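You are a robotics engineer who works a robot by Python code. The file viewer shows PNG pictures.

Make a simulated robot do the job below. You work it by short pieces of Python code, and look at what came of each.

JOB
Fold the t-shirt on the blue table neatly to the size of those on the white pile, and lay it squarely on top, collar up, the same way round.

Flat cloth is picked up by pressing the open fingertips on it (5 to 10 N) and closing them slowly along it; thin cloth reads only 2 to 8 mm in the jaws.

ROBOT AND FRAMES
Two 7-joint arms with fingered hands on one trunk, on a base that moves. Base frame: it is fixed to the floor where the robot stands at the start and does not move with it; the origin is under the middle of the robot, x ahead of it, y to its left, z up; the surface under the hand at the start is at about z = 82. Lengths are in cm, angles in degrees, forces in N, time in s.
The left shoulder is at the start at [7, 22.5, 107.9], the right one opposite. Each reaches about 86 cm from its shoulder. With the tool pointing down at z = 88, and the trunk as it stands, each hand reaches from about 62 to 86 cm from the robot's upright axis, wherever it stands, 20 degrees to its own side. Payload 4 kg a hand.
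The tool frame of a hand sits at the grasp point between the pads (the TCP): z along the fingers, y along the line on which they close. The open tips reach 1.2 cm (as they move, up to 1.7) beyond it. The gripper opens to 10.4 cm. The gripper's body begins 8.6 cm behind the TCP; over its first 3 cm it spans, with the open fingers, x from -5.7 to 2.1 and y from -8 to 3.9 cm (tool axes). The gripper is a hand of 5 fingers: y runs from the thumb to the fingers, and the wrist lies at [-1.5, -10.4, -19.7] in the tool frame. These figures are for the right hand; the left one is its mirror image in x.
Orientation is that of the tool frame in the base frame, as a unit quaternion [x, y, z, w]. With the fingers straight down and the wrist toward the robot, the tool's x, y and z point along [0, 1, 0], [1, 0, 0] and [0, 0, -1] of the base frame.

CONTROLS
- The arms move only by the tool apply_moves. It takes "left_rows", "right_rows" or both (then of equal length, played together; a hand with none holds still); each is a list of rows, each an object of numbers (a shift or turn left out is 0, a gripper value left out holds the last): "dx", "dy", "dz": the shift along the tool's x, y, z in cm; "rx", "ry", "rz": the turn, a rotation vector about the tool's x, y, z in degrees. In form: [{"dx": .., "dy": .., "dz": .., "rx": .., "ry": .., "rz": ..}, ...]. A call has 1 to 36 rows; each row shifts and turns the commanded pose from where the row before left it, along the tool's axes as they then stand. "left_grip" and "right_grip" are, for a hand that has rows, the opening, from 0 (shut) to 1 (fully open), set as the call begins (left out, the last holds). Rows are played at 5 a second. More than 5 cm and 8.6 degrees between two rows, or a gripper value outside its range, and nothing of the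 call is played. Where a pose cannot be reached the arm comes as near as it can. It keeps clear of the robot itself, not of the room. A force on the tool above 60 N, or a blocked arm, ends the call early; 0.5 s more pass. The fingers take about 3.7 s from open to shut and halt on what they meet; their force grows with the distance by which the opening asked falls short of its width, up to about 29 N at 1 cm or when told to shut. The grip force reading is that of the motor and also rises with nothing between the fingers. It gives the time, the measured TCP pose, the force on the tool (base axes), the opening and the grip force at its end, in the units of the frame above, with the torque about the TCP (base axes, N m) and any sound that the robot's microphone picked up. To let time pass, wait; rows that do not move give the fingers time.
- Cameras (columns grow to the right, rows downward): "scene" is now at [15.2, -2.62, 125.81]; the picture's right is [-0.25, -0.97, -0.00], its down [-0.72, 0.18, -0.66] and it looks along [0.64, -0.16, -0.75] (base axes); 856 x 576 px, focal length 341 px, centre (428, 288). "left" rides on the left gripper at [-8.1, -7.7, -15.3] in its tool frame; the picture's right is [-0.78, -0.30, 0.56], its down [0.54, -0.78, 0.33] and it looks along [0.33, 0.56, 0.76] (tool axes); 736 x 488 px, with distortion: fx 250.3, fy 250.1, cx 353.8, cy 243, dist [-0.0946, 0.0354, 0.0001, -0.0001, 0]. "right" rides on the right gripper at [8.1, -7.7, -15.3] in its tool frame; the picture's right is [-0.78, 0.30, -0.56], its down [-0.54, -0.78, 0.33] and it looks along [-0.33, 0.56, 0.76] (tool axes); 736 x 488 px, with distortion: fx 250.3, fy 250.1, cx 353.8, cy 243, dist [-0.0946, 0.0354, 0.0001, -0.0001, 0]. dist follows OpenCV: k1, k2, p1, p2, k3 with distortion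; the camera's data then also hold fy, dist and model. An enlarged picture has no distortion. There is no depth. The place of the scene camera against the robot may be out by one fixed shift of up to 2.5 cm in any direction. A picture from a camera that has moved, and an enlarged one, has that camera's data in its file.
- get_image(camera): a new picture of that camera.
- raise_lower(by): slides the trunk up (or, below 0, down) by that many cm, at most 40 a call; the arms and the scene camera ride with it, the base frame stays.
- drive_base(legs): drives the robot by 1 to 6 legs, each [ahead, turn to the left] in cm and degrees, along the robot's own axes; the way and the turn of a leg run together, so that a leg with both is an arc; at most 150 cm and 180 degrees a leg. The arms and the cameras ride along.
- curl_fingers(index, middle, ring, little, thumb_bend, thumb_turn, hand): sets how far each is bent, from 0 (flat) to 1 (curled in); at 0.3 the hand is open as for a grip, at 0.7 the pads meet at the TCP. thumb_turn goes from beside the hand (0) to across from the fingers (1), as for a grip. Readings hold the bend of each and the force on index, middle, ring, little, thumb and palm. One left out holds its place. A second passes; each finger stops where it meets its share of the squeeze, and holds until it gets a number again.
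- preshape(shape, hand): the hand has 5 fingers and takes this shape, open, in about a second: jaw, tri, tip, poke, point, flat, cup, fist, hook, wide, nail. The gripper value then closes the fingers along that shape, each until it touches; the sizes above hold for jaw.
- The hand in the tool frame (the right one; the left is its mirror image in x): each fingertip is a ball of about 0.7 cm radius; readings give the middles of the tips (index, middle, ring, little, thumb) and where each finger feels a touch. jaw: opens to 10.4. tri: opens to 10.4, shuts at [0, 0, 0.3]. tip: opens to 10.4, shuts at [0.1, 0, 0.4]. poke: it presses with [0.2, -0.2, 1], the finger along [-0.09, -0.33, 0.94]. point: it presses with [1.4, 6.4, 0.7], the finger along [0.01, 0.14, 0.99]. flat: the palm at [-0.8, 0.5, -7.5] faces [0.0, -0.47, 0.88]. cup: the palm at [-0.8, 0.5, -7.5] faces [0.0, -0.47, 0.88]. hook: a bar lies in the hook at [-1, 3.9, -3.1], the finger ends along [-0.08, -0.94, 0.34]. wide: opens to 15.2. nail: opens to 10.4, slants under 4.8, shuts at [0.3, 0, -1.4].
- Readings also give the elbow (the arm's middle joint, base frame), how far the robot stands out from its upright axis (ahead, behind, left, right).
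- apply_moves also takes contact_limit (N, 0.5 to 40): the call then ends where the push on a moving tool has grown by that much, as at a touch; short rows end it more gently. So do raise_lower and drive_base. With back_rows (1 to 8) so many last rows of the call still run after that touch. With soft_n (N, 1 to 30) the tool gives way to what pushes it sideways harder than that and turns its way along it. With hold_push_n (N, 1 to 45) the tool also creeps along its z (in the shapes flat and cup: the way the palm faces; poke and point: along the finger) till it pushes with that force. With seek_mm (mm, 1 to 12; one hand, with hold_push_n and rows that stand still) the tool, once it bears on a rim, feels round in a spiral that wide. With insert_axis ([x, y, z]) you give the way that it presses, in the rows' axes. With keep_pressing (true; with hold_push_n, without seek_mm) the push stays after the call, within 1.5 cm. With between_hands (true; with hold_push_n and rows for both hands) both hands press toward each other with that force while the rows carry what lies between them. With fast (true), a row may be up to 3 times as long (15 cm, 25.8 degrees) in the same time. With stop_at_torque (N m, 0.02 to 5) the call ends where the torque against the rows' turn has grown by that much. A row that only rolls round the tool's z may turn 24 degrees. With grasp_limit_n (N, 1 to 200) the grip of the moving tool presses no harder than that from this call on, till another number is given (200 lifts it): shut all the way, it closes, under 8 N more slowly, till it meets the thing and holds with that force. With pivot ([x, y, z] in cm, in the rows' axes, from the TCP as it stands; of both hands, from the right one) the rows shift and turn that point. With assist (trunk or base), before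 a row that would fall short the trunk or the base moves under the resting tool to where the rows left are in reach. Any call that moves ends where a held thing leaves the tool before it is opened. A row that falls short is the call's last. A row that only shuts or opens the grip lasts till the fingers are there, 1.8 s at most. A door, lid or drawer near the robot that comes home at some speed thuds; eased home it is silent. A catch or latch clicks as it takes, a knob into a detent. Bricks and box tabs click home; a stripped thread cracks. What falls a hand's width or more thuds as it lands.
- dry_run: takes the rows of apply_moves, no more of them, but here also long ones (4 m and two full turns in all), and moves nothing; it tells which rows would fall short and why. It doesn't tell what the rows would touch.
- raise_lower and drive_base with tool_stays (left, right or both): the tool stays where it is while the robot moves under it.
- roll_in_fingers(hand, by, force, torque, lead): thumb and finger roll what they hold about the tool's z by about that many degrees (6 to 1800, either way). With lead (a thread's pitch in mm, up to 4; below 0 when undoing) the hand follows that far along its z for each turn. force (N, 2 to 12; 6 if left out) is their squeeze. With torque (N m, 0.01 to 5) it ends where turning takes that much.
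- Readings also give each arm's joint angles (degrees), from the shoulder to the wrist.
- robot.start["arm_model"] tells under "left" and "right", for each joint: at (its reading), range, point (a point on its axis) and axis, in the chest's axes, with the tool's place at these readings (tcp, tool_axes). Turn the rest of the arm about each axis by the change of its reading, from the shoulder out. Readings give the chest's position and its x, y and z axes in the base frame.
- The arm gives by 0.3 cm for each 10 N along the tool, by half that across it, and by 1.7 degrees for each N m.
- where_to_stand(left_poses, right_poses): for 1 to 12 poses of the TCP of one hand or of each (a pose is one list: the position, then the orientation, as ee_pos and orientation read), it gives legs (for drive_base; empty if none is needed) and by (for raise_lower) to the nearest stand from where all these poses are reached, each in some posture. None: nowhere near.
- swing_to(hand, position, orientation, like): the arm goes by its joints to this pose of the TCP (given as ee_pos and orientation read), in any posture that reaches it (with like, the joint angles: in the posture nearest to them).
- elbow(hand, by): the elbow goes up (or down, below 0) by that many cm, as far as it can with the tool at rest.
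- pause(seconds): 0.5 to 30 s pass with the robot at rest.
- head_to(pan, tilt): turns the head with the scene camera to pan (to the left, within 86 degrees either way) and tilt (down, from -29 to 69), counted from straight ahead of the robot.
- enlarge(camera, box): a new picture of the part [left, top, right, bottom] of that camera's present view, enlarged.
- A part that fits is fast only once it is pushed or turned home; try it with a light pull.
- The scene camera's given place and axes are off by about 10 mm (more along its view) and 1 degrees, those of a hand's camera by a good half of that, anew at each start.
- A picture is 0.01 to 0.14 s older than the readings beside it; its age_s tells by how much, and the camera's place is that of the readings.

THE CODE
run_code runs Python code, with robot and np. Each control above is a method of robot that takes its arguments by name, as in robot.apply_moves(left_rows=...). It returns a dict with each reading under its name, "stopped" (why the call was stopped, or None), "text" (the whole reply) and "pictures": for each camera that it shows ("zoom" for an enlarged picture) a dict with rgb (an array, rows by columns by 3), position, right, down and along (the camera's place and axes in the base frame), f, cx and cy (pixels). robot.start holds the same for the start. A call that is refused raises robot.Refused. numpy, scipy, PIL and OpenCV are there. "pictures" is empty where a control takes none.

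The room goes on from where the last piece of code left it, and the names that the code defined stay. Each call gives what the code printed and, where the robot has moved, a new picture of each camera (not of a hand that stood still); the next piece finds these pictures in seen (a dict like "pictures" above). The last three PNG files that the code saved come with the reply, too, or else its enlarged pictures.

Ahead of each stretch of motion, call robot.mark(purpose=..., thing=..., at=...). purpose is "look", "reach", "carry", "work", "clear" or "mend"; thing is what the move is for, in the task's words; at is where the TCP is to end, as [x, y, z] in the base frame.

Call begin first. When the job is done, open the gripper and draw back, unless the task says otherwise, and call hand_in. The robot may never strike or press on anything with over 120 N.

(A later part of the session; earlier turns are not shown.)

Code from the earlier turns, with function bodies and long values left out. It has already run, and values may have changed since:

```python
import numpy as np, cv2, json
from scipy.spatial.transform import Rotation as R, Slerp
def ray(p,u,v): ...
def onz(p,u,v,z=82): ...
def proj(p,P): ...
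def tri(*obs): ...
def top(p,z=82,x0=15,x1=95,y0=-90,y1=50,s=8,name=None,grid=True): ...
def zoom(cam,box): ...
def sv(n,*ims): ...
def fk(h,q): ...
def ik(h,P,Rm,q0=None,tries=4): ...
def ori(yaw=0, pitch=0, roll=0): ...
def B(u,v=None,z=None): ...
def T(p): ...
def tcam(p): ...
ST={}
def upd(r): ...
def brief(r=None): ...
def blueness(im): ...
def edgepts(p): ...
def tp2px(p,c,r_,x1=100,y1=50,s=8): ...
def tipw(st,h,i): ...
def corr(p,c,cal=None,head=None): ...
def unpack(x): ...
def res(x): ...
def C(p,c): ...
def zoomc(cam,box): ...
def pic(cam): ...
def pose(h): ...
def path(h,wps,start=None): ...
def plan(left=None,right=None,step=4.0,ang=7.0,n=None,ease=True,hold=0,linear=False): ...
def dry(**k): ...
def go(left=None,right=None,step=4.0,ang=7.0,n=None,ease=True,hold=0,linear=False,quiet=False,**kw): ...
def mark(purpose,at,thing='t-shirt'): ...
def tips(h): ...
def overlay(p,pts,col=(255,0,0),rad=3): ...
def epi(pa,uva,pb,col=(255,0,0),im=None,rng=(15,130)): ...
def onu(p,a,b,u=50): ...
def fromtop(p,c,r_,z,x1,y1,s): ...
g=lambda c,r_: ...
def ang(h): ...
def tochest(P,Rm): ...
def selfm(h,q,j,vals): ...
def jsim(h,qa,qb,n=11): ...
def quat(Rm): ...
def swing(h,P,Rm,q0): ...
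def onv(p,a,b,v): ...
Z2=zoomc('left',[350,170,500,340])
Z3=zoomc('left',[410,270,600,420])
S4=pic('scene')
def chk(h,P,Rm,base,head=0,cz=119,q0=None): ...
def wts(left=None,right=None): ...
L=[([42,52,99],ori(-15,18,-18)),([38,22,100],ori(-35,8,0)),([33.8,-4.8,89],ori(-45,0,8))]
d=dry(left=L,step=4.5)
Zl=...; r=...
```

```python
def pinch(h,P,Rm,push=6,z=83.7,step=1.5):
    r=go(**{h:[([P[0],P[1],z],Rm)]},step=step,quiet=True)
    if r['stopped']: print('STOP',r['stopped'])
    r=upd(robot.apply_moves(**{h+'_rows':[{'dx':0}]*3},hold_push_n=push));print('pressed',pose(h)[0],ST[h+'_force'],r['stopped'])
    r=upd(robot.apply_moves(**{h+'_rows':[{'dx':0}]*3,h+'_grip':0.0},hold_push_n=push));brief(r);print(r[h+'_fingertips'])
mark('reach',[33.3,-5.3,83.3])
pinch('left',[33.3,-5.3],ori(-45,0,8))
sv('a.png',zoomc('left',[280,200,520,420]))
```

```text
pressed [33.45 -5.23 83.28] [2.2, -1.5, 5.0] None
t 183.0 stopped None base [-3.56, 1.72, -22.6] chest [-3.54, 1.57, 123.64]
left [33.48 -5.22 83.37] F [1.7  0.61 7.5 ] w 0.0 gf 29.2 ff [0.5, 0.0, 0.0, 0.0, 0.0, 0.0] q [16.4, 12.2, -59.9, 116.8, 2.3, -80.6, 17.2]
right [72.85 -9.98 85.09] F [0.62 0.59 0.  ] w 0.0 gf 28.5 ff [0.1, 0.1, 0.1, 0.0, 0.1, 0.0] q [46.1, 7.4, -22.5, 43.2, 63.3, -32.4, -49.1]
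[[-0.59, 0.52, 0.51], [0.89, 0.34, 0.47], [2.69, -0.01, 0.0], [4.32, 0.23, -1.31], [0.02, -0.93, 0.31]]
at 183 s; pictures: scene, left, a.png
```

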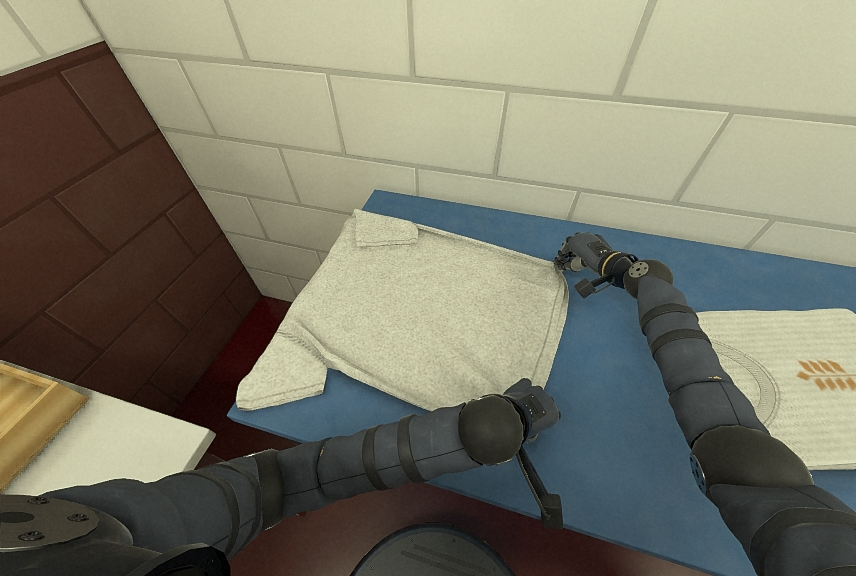

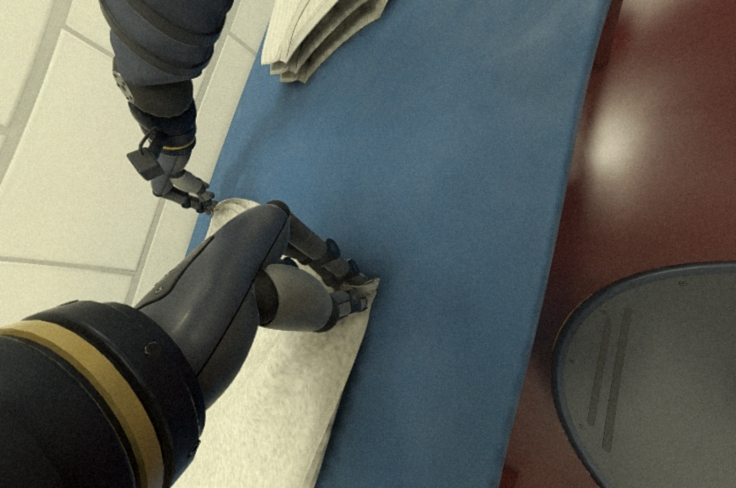

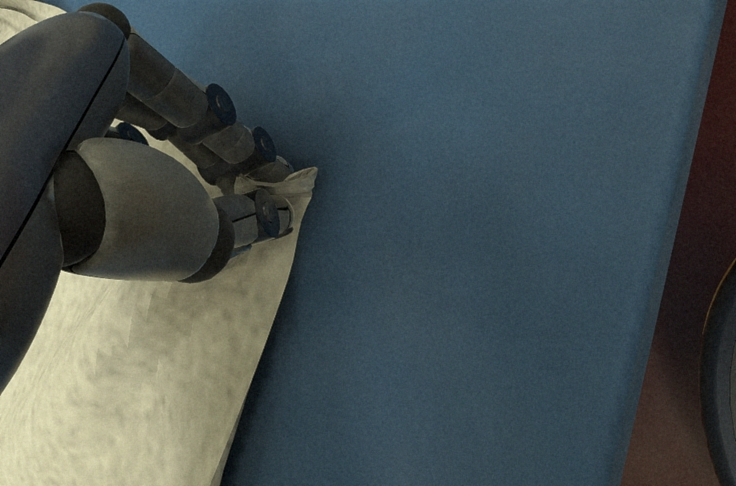

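```python
L=[([33,-6.5,84.8],None),([31.5,-22.5,85.2],ori(-55,8,4))];Rr=[([73,-11,86],None),([72.3,-26.5,87],ori(25,24))]
d=dry(left=L,right=Rr,step=1.6)
if d['text'].startswith('every'):
    mark('mend',[31.5,-22.5,85.2])
    r=go(left=L,right=Rr,step=1.6)
    Zs=zoomc('scene',[210,190,660,490]);top(Zs,82.4,x0=15,x1=95,y0=-40,y1=55,s=10,name='a.png')
```

```text
14 rows: every row is in reach
left fingertips at the last pose, as now bent (base frame): [[19.7, -33.5, 84.5], [21.1, -33.0, 84.6], [22.8, -32.3, 85.1], [24.3, -32.0, 86.4], [20.0, -32.0, 84.4]]
right fingertips at the last pose, as now bent (base frame): [[57.0, -51.7, 86.7], [56.7, -53.5, 86.6], [56.4, -55.2, 86.8], [56.1, -56.7, 88.2], [56.0, -52.4, 86.5]]
t 186.3 stopped None base [-3.56, 1.72, -22.6] chest [-3.53, 1.51, 123.69]
left [ 31.37 -22.51  84.91] F [ 1.52  2.05 -1.1 ] w 0.0 gf 12.7 ff [0.0, 0.0, 0.1, 0.1, 0.0, 0.1] q [30.4, -4.3, -77.0, 97.8, 5.0, -69.1, 29.3]
right [ 72.24 -26.53  86.97] F [1.21 0.73 0.6 ] w 0.0 gf 28.6 ff [0.1, 0.0, 0.0, 0.1, 0.0, 0.0] q [43.5, 21.1, -16.6, 49.3, 65.8, -38.7, -46.0]
at 187 s; pictures: scene, right, left, a.png
```

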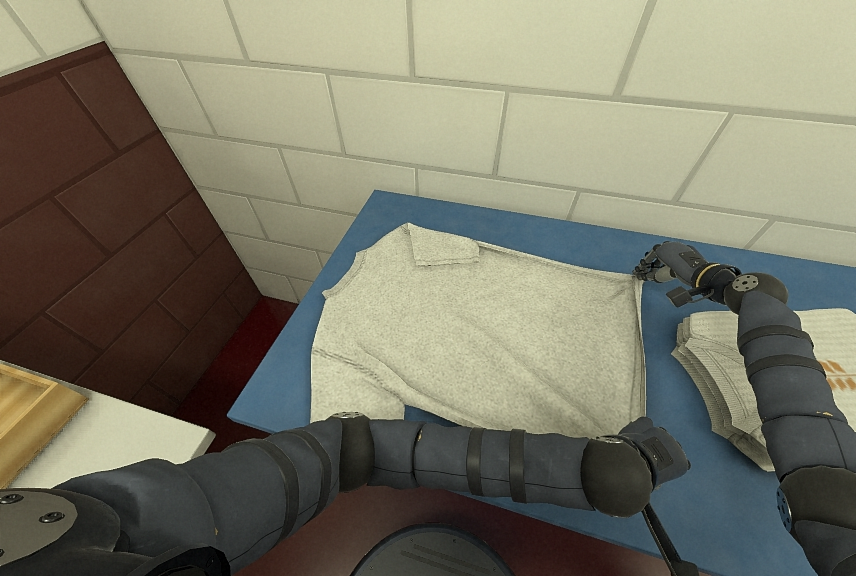

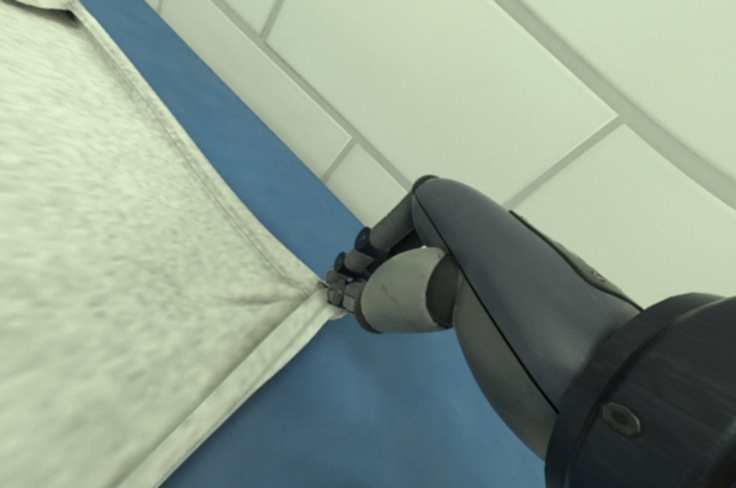

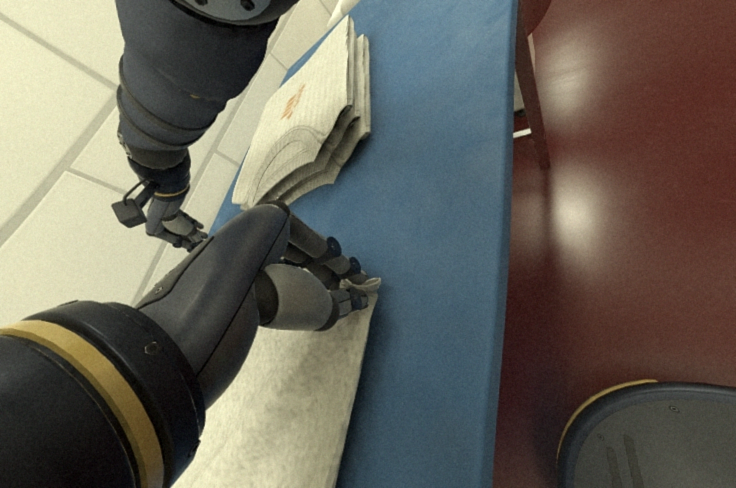

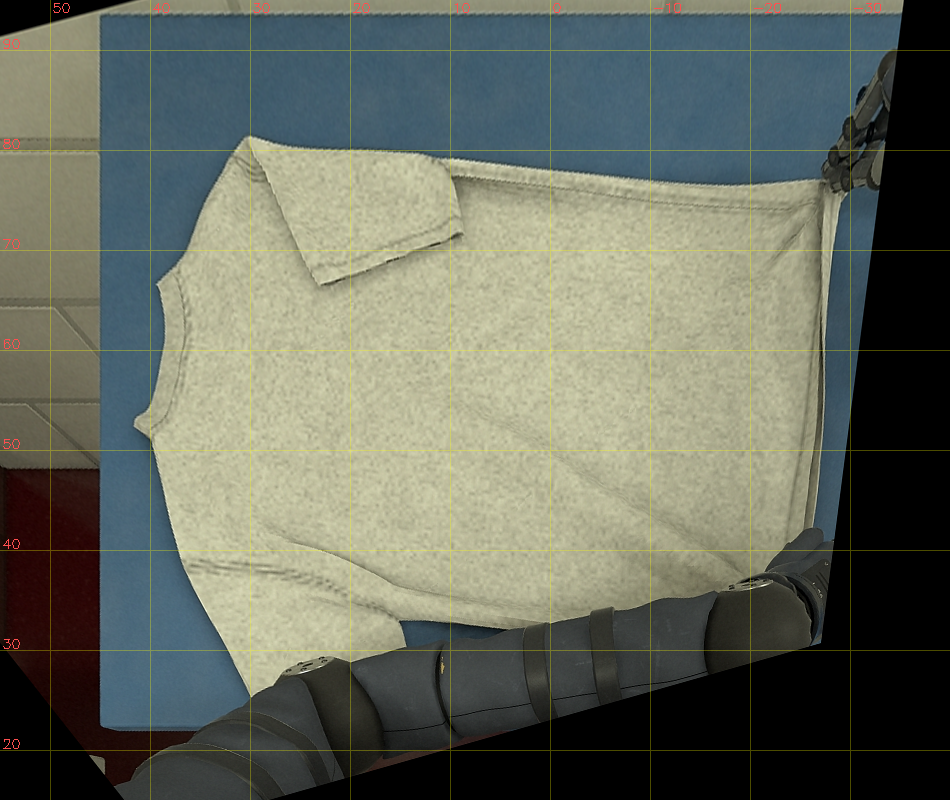

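```python
mark('clear',[60,32,100])
r=go(left=[[31.2,-22.7,84.2]],step=1,ease=False,quiet=True)
r=upd(robot.apply_moves(left_rows=[{'dx':0}]*2,left_grip=0.45))
L=[([31.5,-22,92],None),([42,8,101],ori(-35,12,-5)),([68,33,99],ori(-10,15,-12))]
d=dry(left=L,step=4.5)
if d['text'].startswith('every'):
    r=go(left=L,step=4.5);print(T(ST['left_elbow']))
    Zs=zoomc('scene',[230,200,670,510]);top(Zs,82.4,x0=15,x1=95,y0=-40,y1=50,s=11,name='a.png')
    Zl=zoomc('left',[350,200,570,400]);Zs2=zoomc('scene',[380,205,490,285]);sv('b.png',Zl,Zs2)
```

```text
22 rows: every row is in reach
left fingertips at the last pose, as now bent (base frame): [[77.7, 1.8, 99.5], [78.6, 3.2, 99.1], [79.7, 4.7, 99.2], [80.6, 6.1, 100.1], [73.0, 5.7, 97.9]]
t 193.7 stopped None base [-3.56, 1.72, -22.6] chest [-3.53, 1.53, 123.6]
left [68.1  33.03 98.92] F [ 0.74 -0.99  0.2 ] w 4.64 gf 0.0 ff [0.0, 0.0, 0.0, 0.1, 0.0, 0.0] q [55.2, 44.9, -43.0, 68.1, 72.5, -47.0, -1.2]
right [ 72.26 -26.53  86.97] F [ 1.31 -0.53  0.9 ] w 0.0 gf 29.4 ff [0.0, 0.1, 0.1, 0.0, 0.1, 0.0] q [43.5, 21.1, -16.7, 49.3, 65.7, -38.8, -45.9]
[ 23.71  45.01 110.9 ]
at 194 s; pictures: scene, left, a.png, b.png
```

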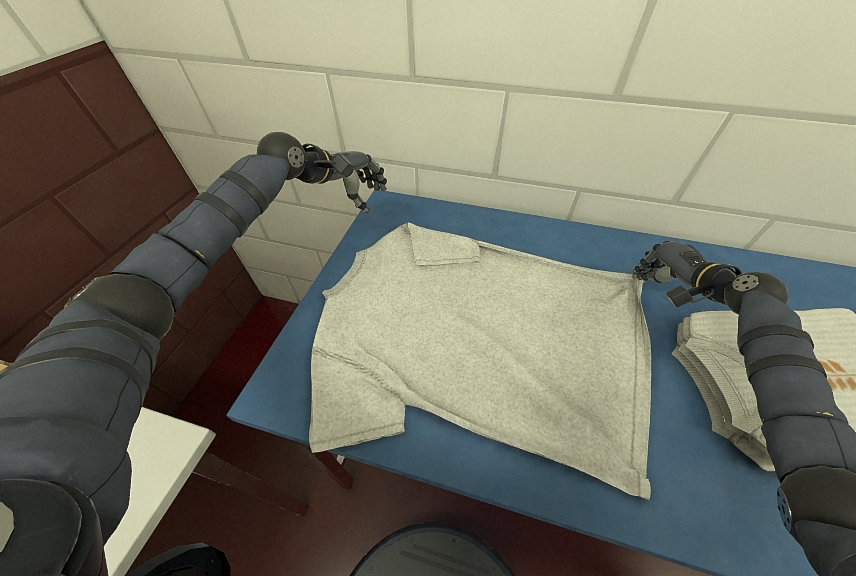

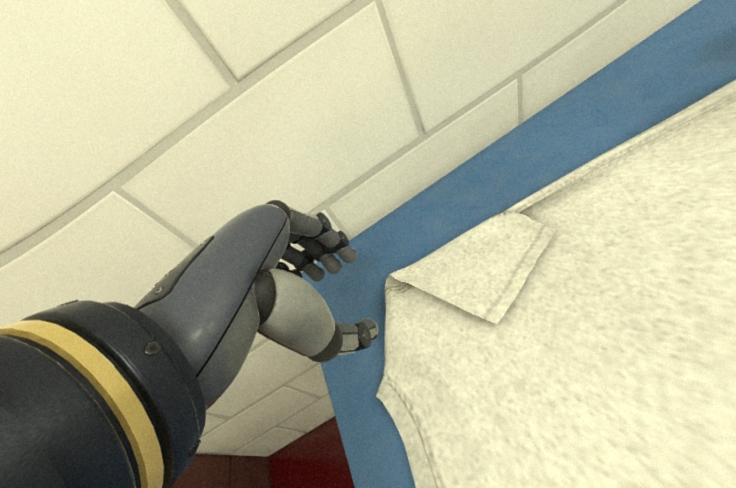

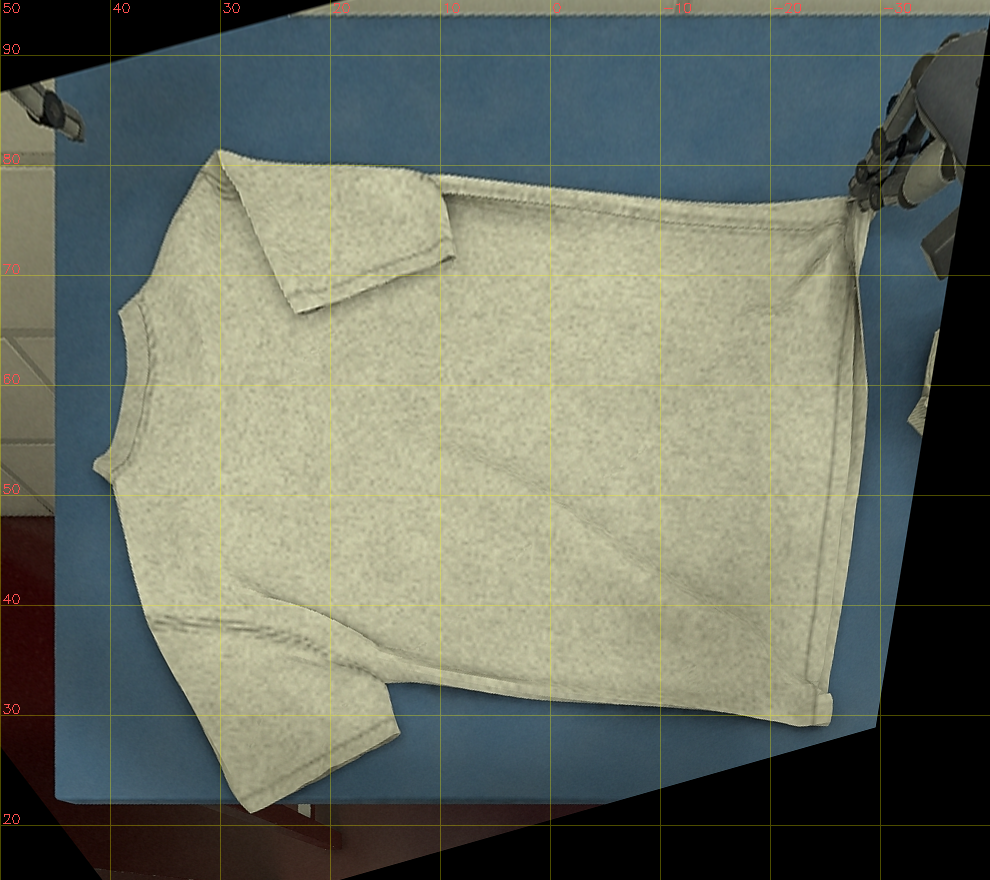

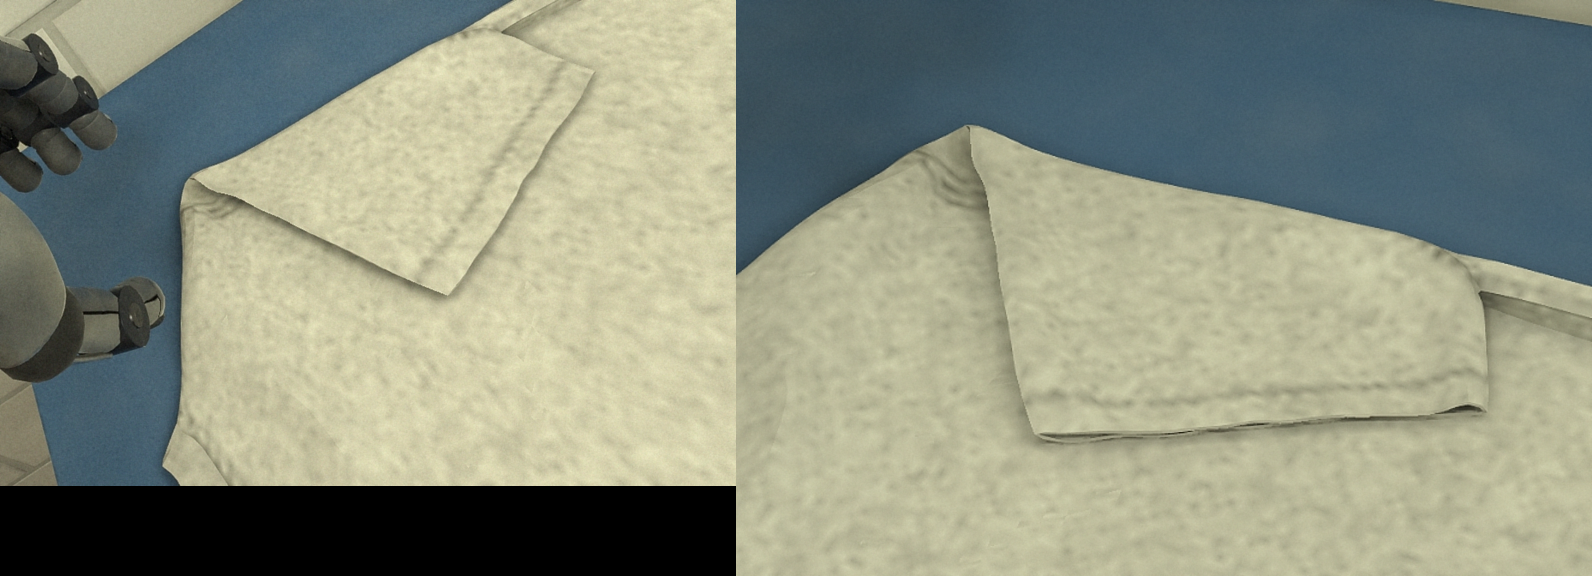

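```python
print(tri((Zl,190,178),(Zs2,233,126)),tri((Zl,448,294),(Zs2,301,435)),tri((Zl,594,72),(Zs2,751,410)),tri((Zl,164,466),(Zs,*proj(Zs,[66.5,39.2,82.4])[0])))
O=np.array([52.7,-27.7]);aa=np.array([np.sin(np.radians(5.8)),np.cos(np.radians(5.8))]);bb=np.array([aa[1],-aa[0]])
def sh(a,b,z=None):
    p=O+a*aa+b*bb;return p if z is None else np.r_[p,z]
def unsh(p): d=np.array(p[:2])-O;return np.array([d@aa,d@bb])
for cz in (123.6,120):
    for Rm in (ori(-6,3,-10),ori(-3,8,-4)):
        e,q,el=chk('left',[78.5,28,84],Rm,(4.5,0),0,cz,[60,30,-50,40,80,-45,-10]);print(cz,round(e,2),q.round(0))
```

```text
(array([80.1 , 29.85, 83.35]), [0.04, 0.04]) (array([65.8 , 22.78, 83.05]), [0.03, 0.03]) (array([71.23,  8.46, 82.76]), [0.03, 0.03]) (array([66.31, 39.08, 82.6 ]), [0.0, 0.0])
123.6 0.0 [ 55.  26. -45.  43.  61. -44.  -2.]
123.6 0.0 [ 52.  30. -50.  53.  46. -39.  16.]
120 0.0 [ 56.  29. -45.  49.  59. -48.   2.]
120 0.0 [ 53.  32. -50.  59.  46. -44.  18.]
at 194 s; pictures: none, as the robot has not moved
```

```python
mark('reach',[78.8,26.3,83.5])
r=upd(robot.drive_base(legs=[[8.5,0]],tool_stays='right'));print(r['stopped'],T(ST['chest position']))
L=[([78.8,26.3,87],ori(-6,-2,2))]
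d=dry(left=L+[([78.8,26.3,83.3],None)],step=2.5)
if d['text'].startswith('every'):
    r=go(left=L,step=2.5,left_grip=0.33)
    Zl=zoomc('left',[280,200,520,420]);sv('a.png',overlay(Zl,np.c_[tips('left')[:,:2],np.full(5,82.6)]))
```

```text
None [  4.6    0.09 123.6 ]
10 rows: every row is in reach
left fingertips at the last pose, as now bent (base frame): [[85.2, -8.3, 82.8], [86.0, -6.7, 82.9], [86.9, -5.3, 83.3], [87.8, -4.2, 84.6], [80.0, -4.7, 83.1]]
t 198.3 stopped None base [4.4, -1.49, -22.3] chest [4.24, -1.7, 123.6]
left [78.81 26.27 87.09] F [ 0.71 -0.14 -0.2 ] w 3.38 gf 0.0 ff [0.0, 0.0, 0.0, 0.0, 0.0, 0.0] q [61.6, 24.1, -55.9, 47.0, 48.1, -52.8, 12.1]
right [ 72.25 -26.43  86.98] F [2.17 0.26 0.4 ] w 0.0 gf 28.8 ff [0.0, 0.0, 0.0, 0.1, 0.1, 0.1] q [25.6, 28.9, -14.3, 77.7, 57.6, -41.0, -28.8]
at 198 s; pictures: scene, left, a.png
```

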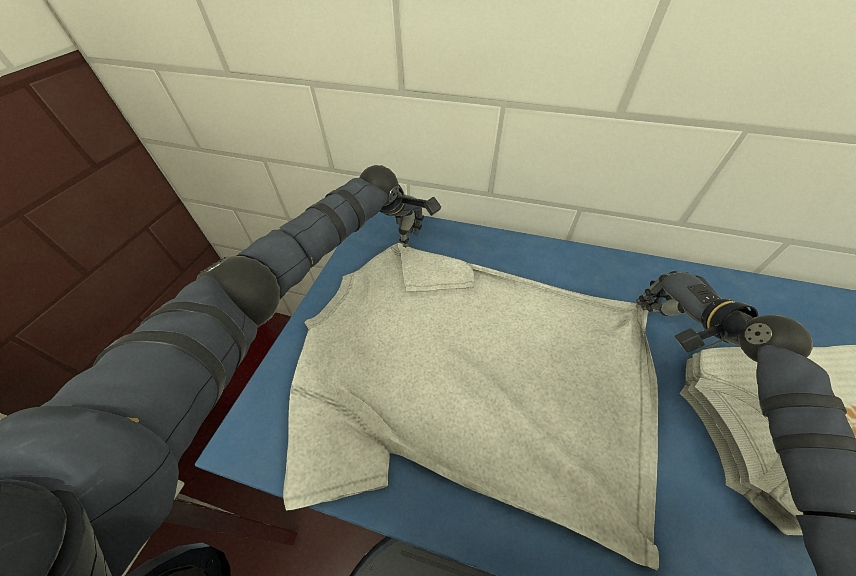

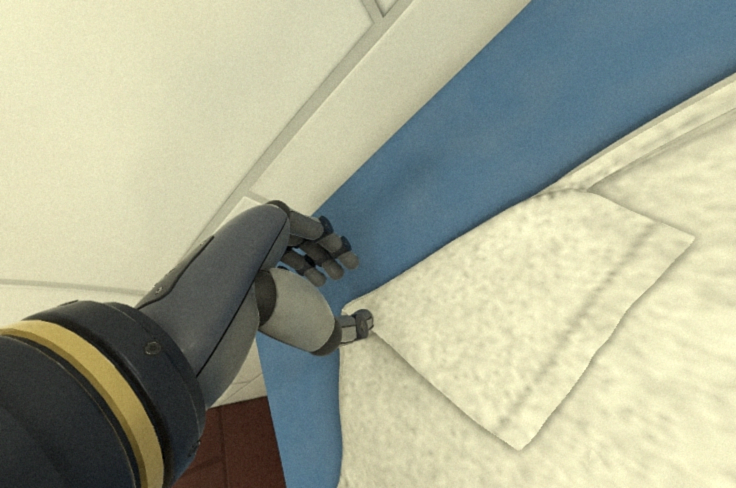

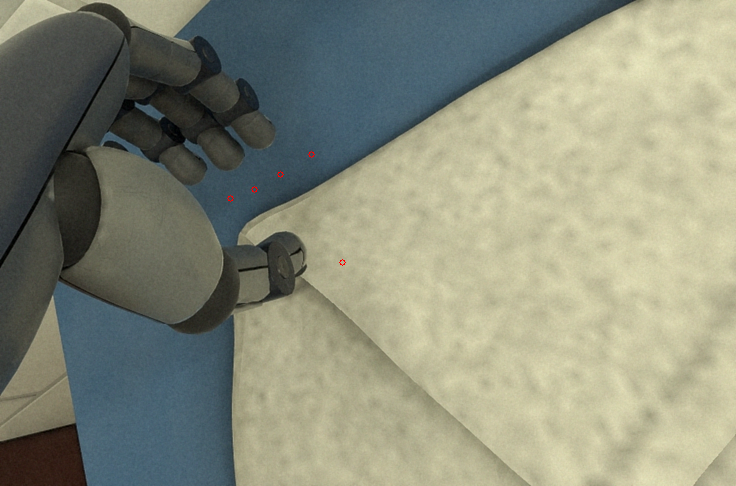

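```python
pinch('left',[78.7,26.8],ori(-6,-2,2),push=5,z=83.9)
sv('a.png',zoomc('left',[280,200,520,420]),zoomc('scene',[340,200,490,310]))
```

```text
pressed [78.69 26.86 83.51] [1.3, -0.1, 1.0] None
t 203.3 stopped None base [4.4, -1.49, -22.4] chest [4.14, -1.69, 123.6]
left [78.68 26.77 83.48] F [ 0.36 -0.61  4.2 ] w 0.0 gf 28.6 ff [0.1, 0.1, 0.0, 0.0, 0.0, 0.0] q [59.6, 22.0, -55.4, 41.0, 48.5, -47.6, 8.8]
right [ 72.17 -26.46  87.03] F [ 2.1  -0.09  0.6 ] w 0.0 gf 28.7 ff [0.0, 0.0, 0.1, 0.0, 0.0, 0.0] q [25.6, 28.9, -14.3, 77.7, 57.6, -41.0, -28.8]
[[-0.55, 0.48, 0.49], [1.3, 0.21, 0.49], [2.86, -0.02, -0.04], [4.24, 0.13, -1.25], [0.12, -0.65, 0.42]]
at 204 s; pictures: scene, left, a.png
```

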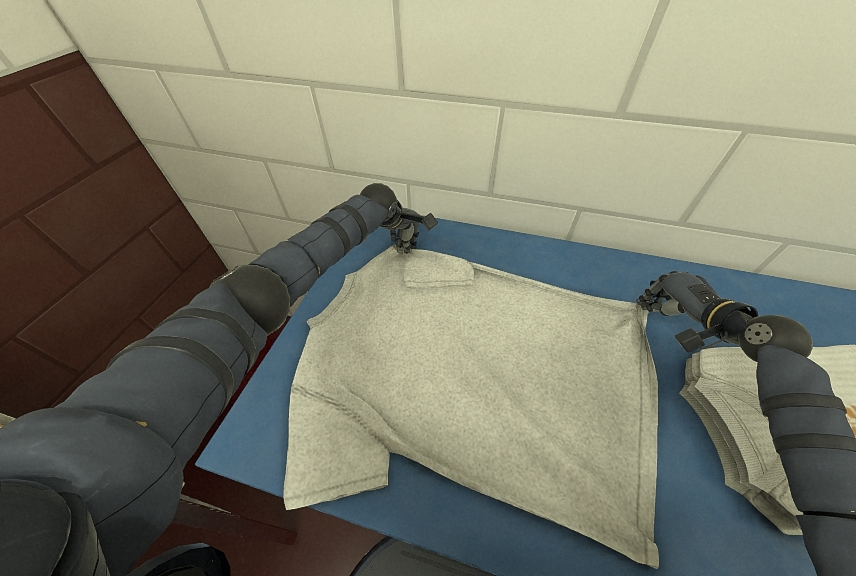

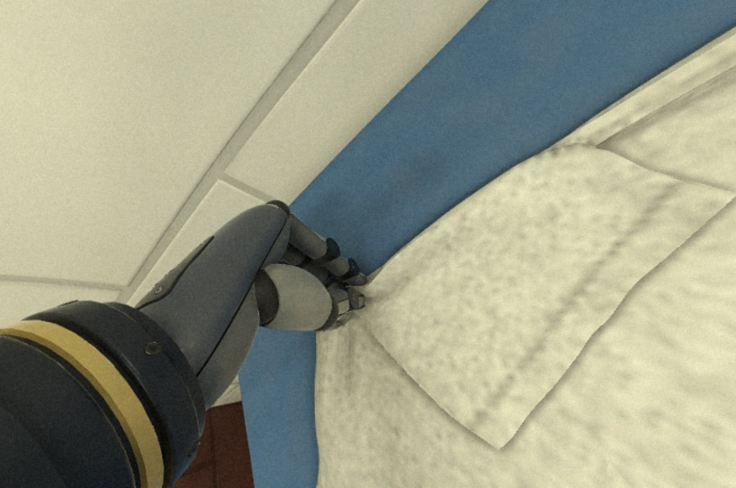

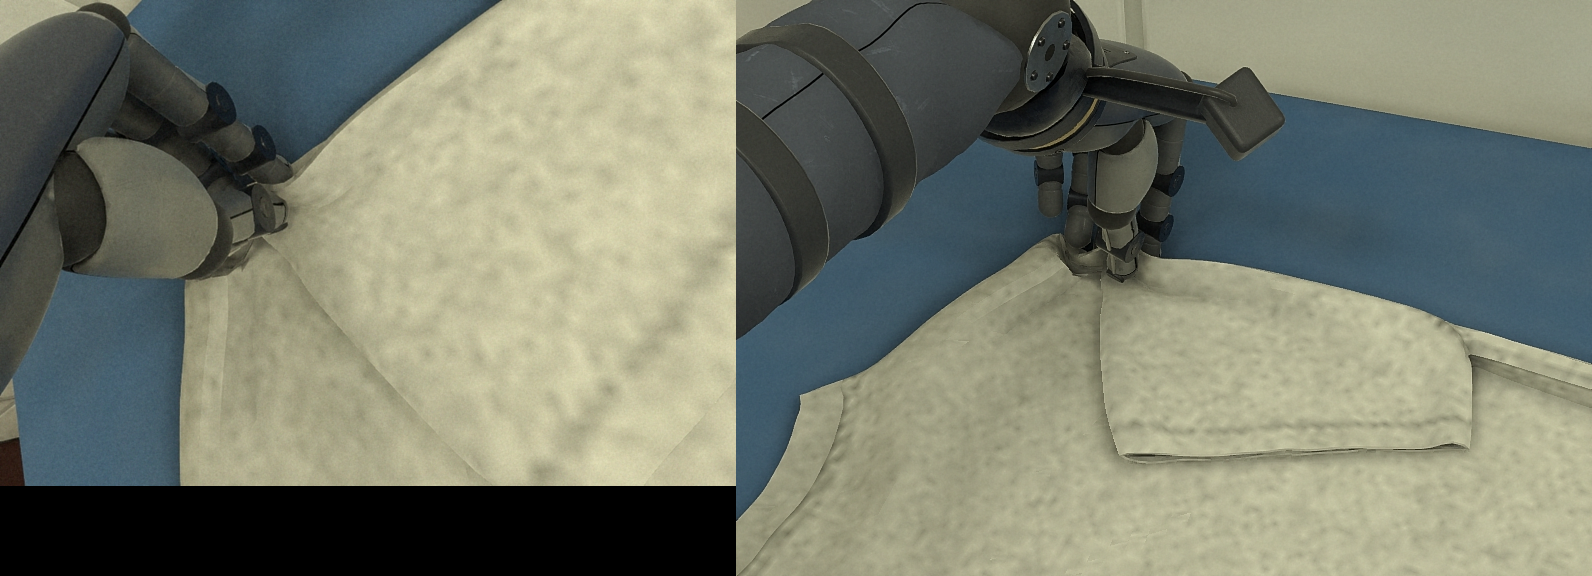

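```python
L=[([75.5,27.3,89.5],ori(-6,-2,0)),([68.5,28.2,95],ori(-6,-4,-4)),([61,29,96.5],ori(-6,-8,-6))]
Rr=[([70,-26.4,90],ori(22,18,0)),([63.5,-25.8,93.5],ori(16,10,-4)),([55.5,-25,94],ori(10,4,-8))]
d=dry(left=L,right=Rr,step=1.8)
if d['text'].startswith('every'):
    mark('work',[66.3,28.3,85.2])
    r=go(left=L,right=Rr,step=1.8)
    sv('a.png',zoomc('scene',[270,190,720,480]))
```

```text
16 rows: every row is in reach
left fingertips at the last pose, as now bent (base frame): [[67.5, 2.4, 95.7], [68.2, 4.2, 95.5], [68.7, 5.7, 95.9], [69.8, 6.9, 96.9], [66.8, 3.6, 95.9]]
right fingertips at the last pose, as now bent (base frame): [[42.2, -44.0, 93.4], [41.4, -45.7, 93.6], [40.8, -47.1, 94.2], [40.7, -48.4, 95.9], [41.1, -44.4, 93.6]]
t 207.6 stopped None base [4.4, -1.49, -22.4] chest [4.22, -1.69, 123.59]
left [60.97 29.04 96.19] F [ 1.39 -2.02 -1.1 ] w 0.0 gf 29.0 ff [0.0, 0.0, 0.1, 0.0, 0.0, 0.0] q [49.7, 55.0, -47.1, 100.1, 60.0, -73.5, 31.1]
right [ 55.52 -24.92  93.95] F [ 3.18 -0.07  1.3 ] w 0.0 gf 29.6 ff [0.1, 0.0, 0.0, 0.0, 0.0, 0.0] q [15.6, 34.1, -15.4, 123.4, 21.6, -86.8, 17.3]
at 208 s; pictures: scene, right, left, a.png
```

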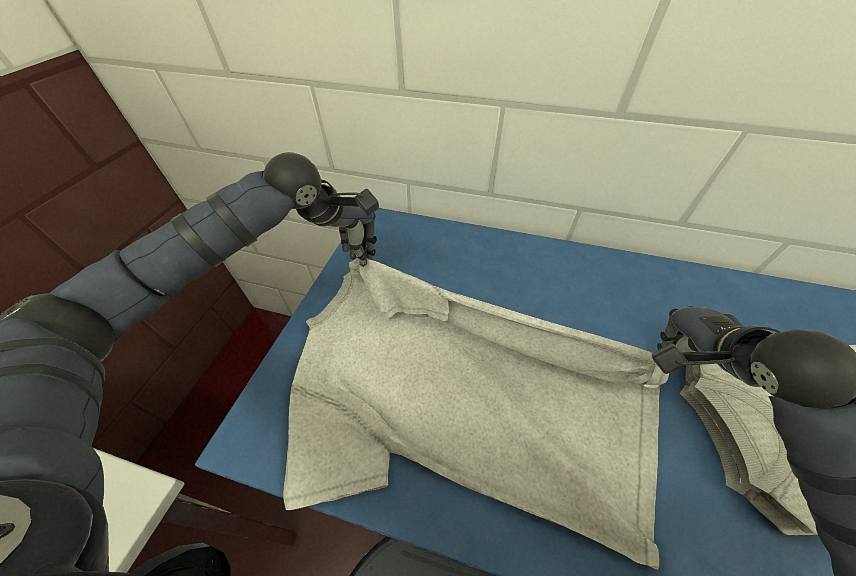

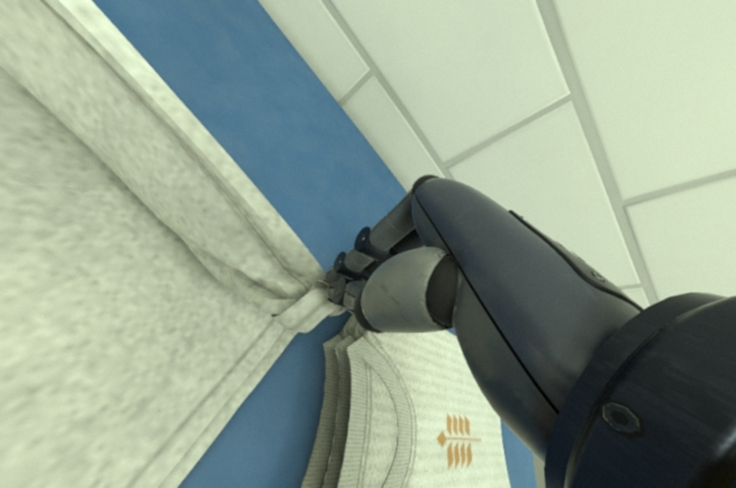

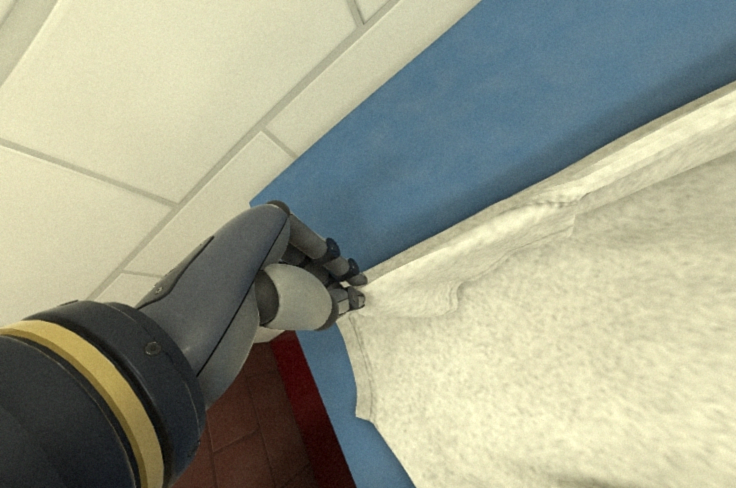

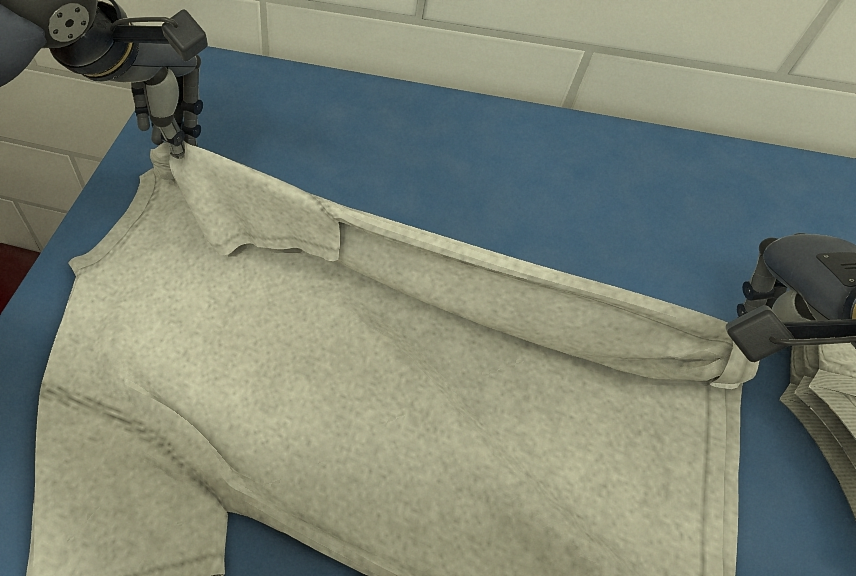

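```python
L=[([55,29.5,96],ori(-6,-8,-6)),([57,29.3,93.5],ori(-6,-8,-6)),([63,28.9,90],ori(-6,-8,-6)),([66.5,28.6,85.6],ori(-6,-8,-6))]
Rr=[([51.5,-24.7,93.5],ori(10,4,-8)),([52.5,-24.8,91.5],ori(10,2,-8)),([56.5,-25.2,88.5],ori(10,0,-8)),([59,-25.5,85.3],ori(10,-2,-8))]
d=dry(left=L,right=Rr,step=1.6)
if d['text'].startswith('every'):
    r=go(left=L,right=Rr,step=1.6)
    Zs=zoomc('scene',[270,190,720,570]);sv('a.png',Zs);top(Zs,83,x0=15,x1=95,y0=-40,y1=50,s=11,name='b.png')
```

```text
16 rows: every row is in reach
left fingertips at the last pose, as now bent (base frame): [[72.5, -0.2, 85.1], [73.1, 1.7, 84.9], [73.6, 3.1, 85.3], [74.7, 4.3, 86.3], [71.9, 0.9, 85.4]]
right fingertips at the last pose, as now bent (base frame): [[45.1, -45.9, 84.7], [44.4, -47.6, 84.9], [43.8, -49.0, 85.6], [43.9, -50.4, 87.2], [44.1, -46.3, 85.0]]
t 213.7 stopped None base [4.4, -1.49, -22.4] chest [4.24, -1.69, 123.51]
left [66.54 28.6  85.56] F [0.15 0.17 1.  ] w 0.0 gf 29.1 ff [0.0, 0.0, 0.0, 0.0, 0.0, 0.1] q [47.4, 43.8, -51.9, 79.0, 55.2, -60.4, 22.7]
right [ 59.04 -25.54  85.28] F [ 2.51 -0.03  1.8 ] w 0.0 gf 29.3 ff [0.0, 0.0, 0.0, 0.1, 0.1, 0.0] q [17.2, 30.5, -20.0, 105.9, 19.8, -77.3, 13.3]
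at 214 s; pictures: scene, right, left, a.png, b.png
```

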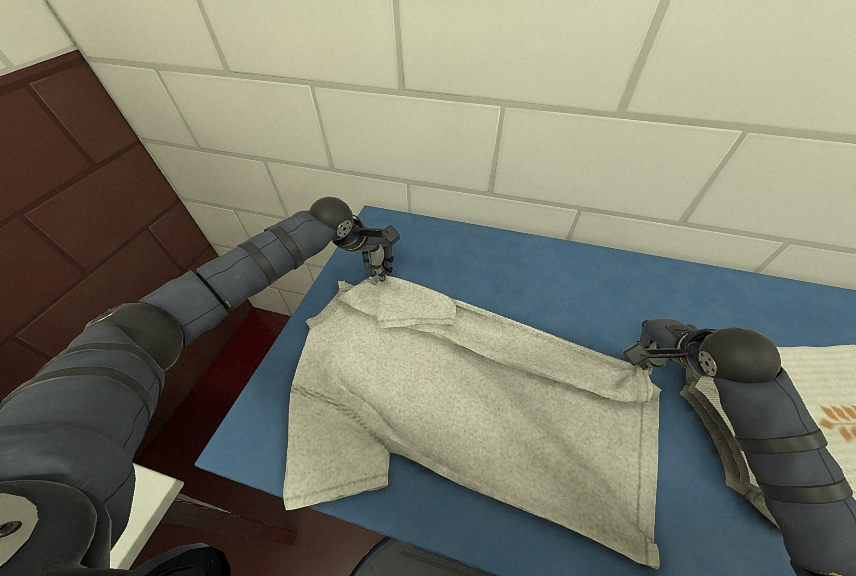

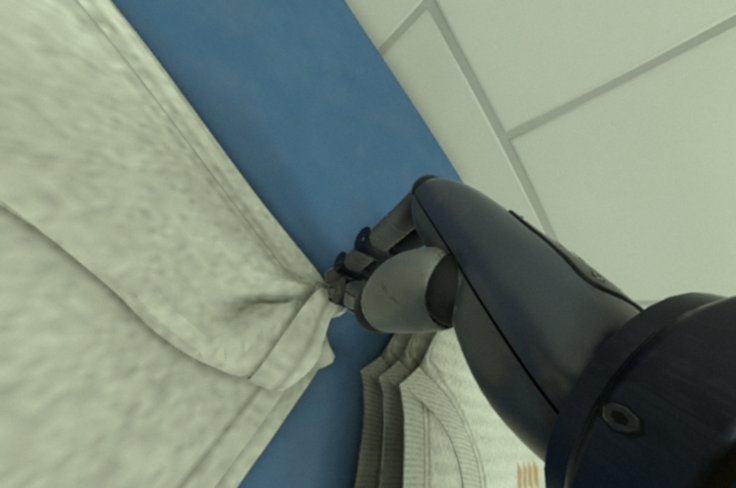

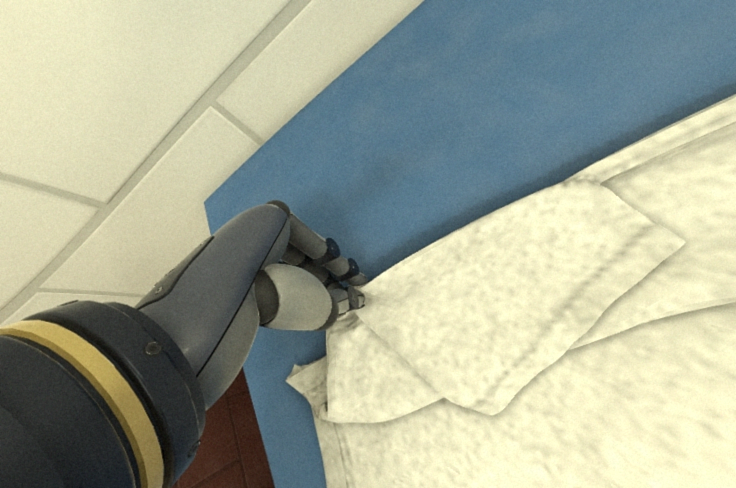

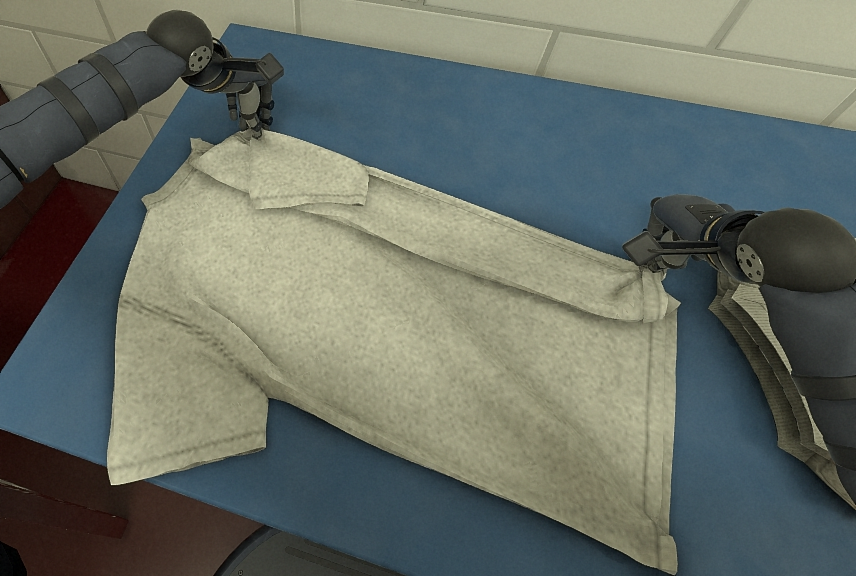

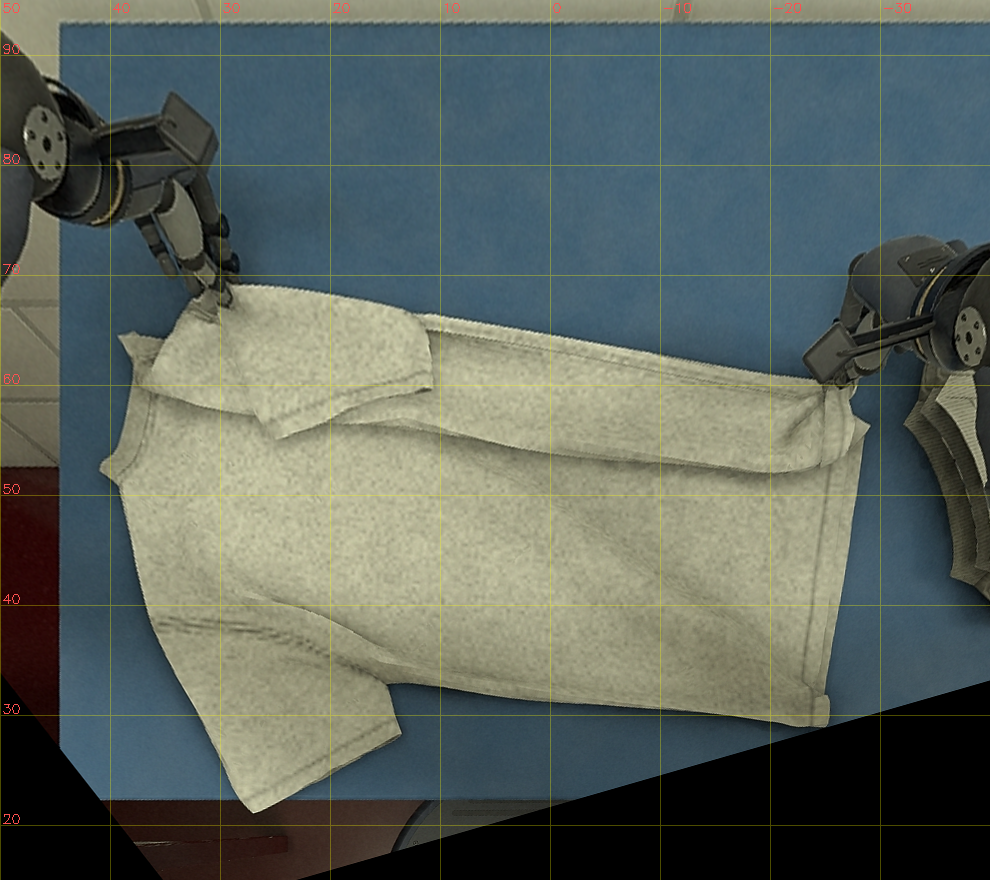

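```python
L=[([72,27.9,87],ori(-6,5,-6)),([78.5,27.0,86.5],ori(-6,12,-6))]
Rr=[([66,-26.2,87],ori(12,10,-6)),([73.8,-27,86.5],ori(15,18,-4))]
d=dry(left=L,right=Rr,step=1.8)
if d['text'].startswith('every'):
    mark('mend',[78.5,27,86.5])
    r=go(left=L,right=Rr,step=1.8)
    Zs=zoomc('scene',[270,190,720,570]);top(Zs,82.5,x0=15,x1=95,y0=-40,y1=50,s=11,name='b.png')
```

```text
11 rows: every row is in reach
left fingertips at the last pose, as now bent (base frame): [[83.0, -6.4, 86.2], [83.7, -4.5, 86.0], [84.1, -3.1, 86.2], [84.9, -1.6, 87.3], [82.4, -5.2, 86.1]]
right fingertips at the last pose, as now bent (base frame): [[58.3, -52.9, 86.1], [57.7, -54.7, 86.1], [57.1, -56.2, 86.5], [56.7, -57.5, 88.0], [57.4, -53.4, 86.1]]
t 216.5 stopped None base [4.4, -1.49, -22.4] chest [4.27, -1.68, 123.51]
left [78.53 26.95 86.5 ] F [ 0.4 -0.7  0. ] w 0.0 gf 28.8 ff [0.1, 0.0, 0.1, 0.1, 0.0, 0.0] q [50.9, 32.0, -49.4, 59.0, 49.6, -37.0, 13.6]
right [ 73.79 -27.04  86.46] F [ 1.89  2.21 -1.9 ] w 0.0 gf 28.6 ff [0.1, 0.0, 0.0, 0.1, 0.0, 0.1] q [29.4, 27.0, -19.4, 78.4, 32.0, -45.0, -3.4]
at 217 s; pictures: scene, right, left, b.png
```

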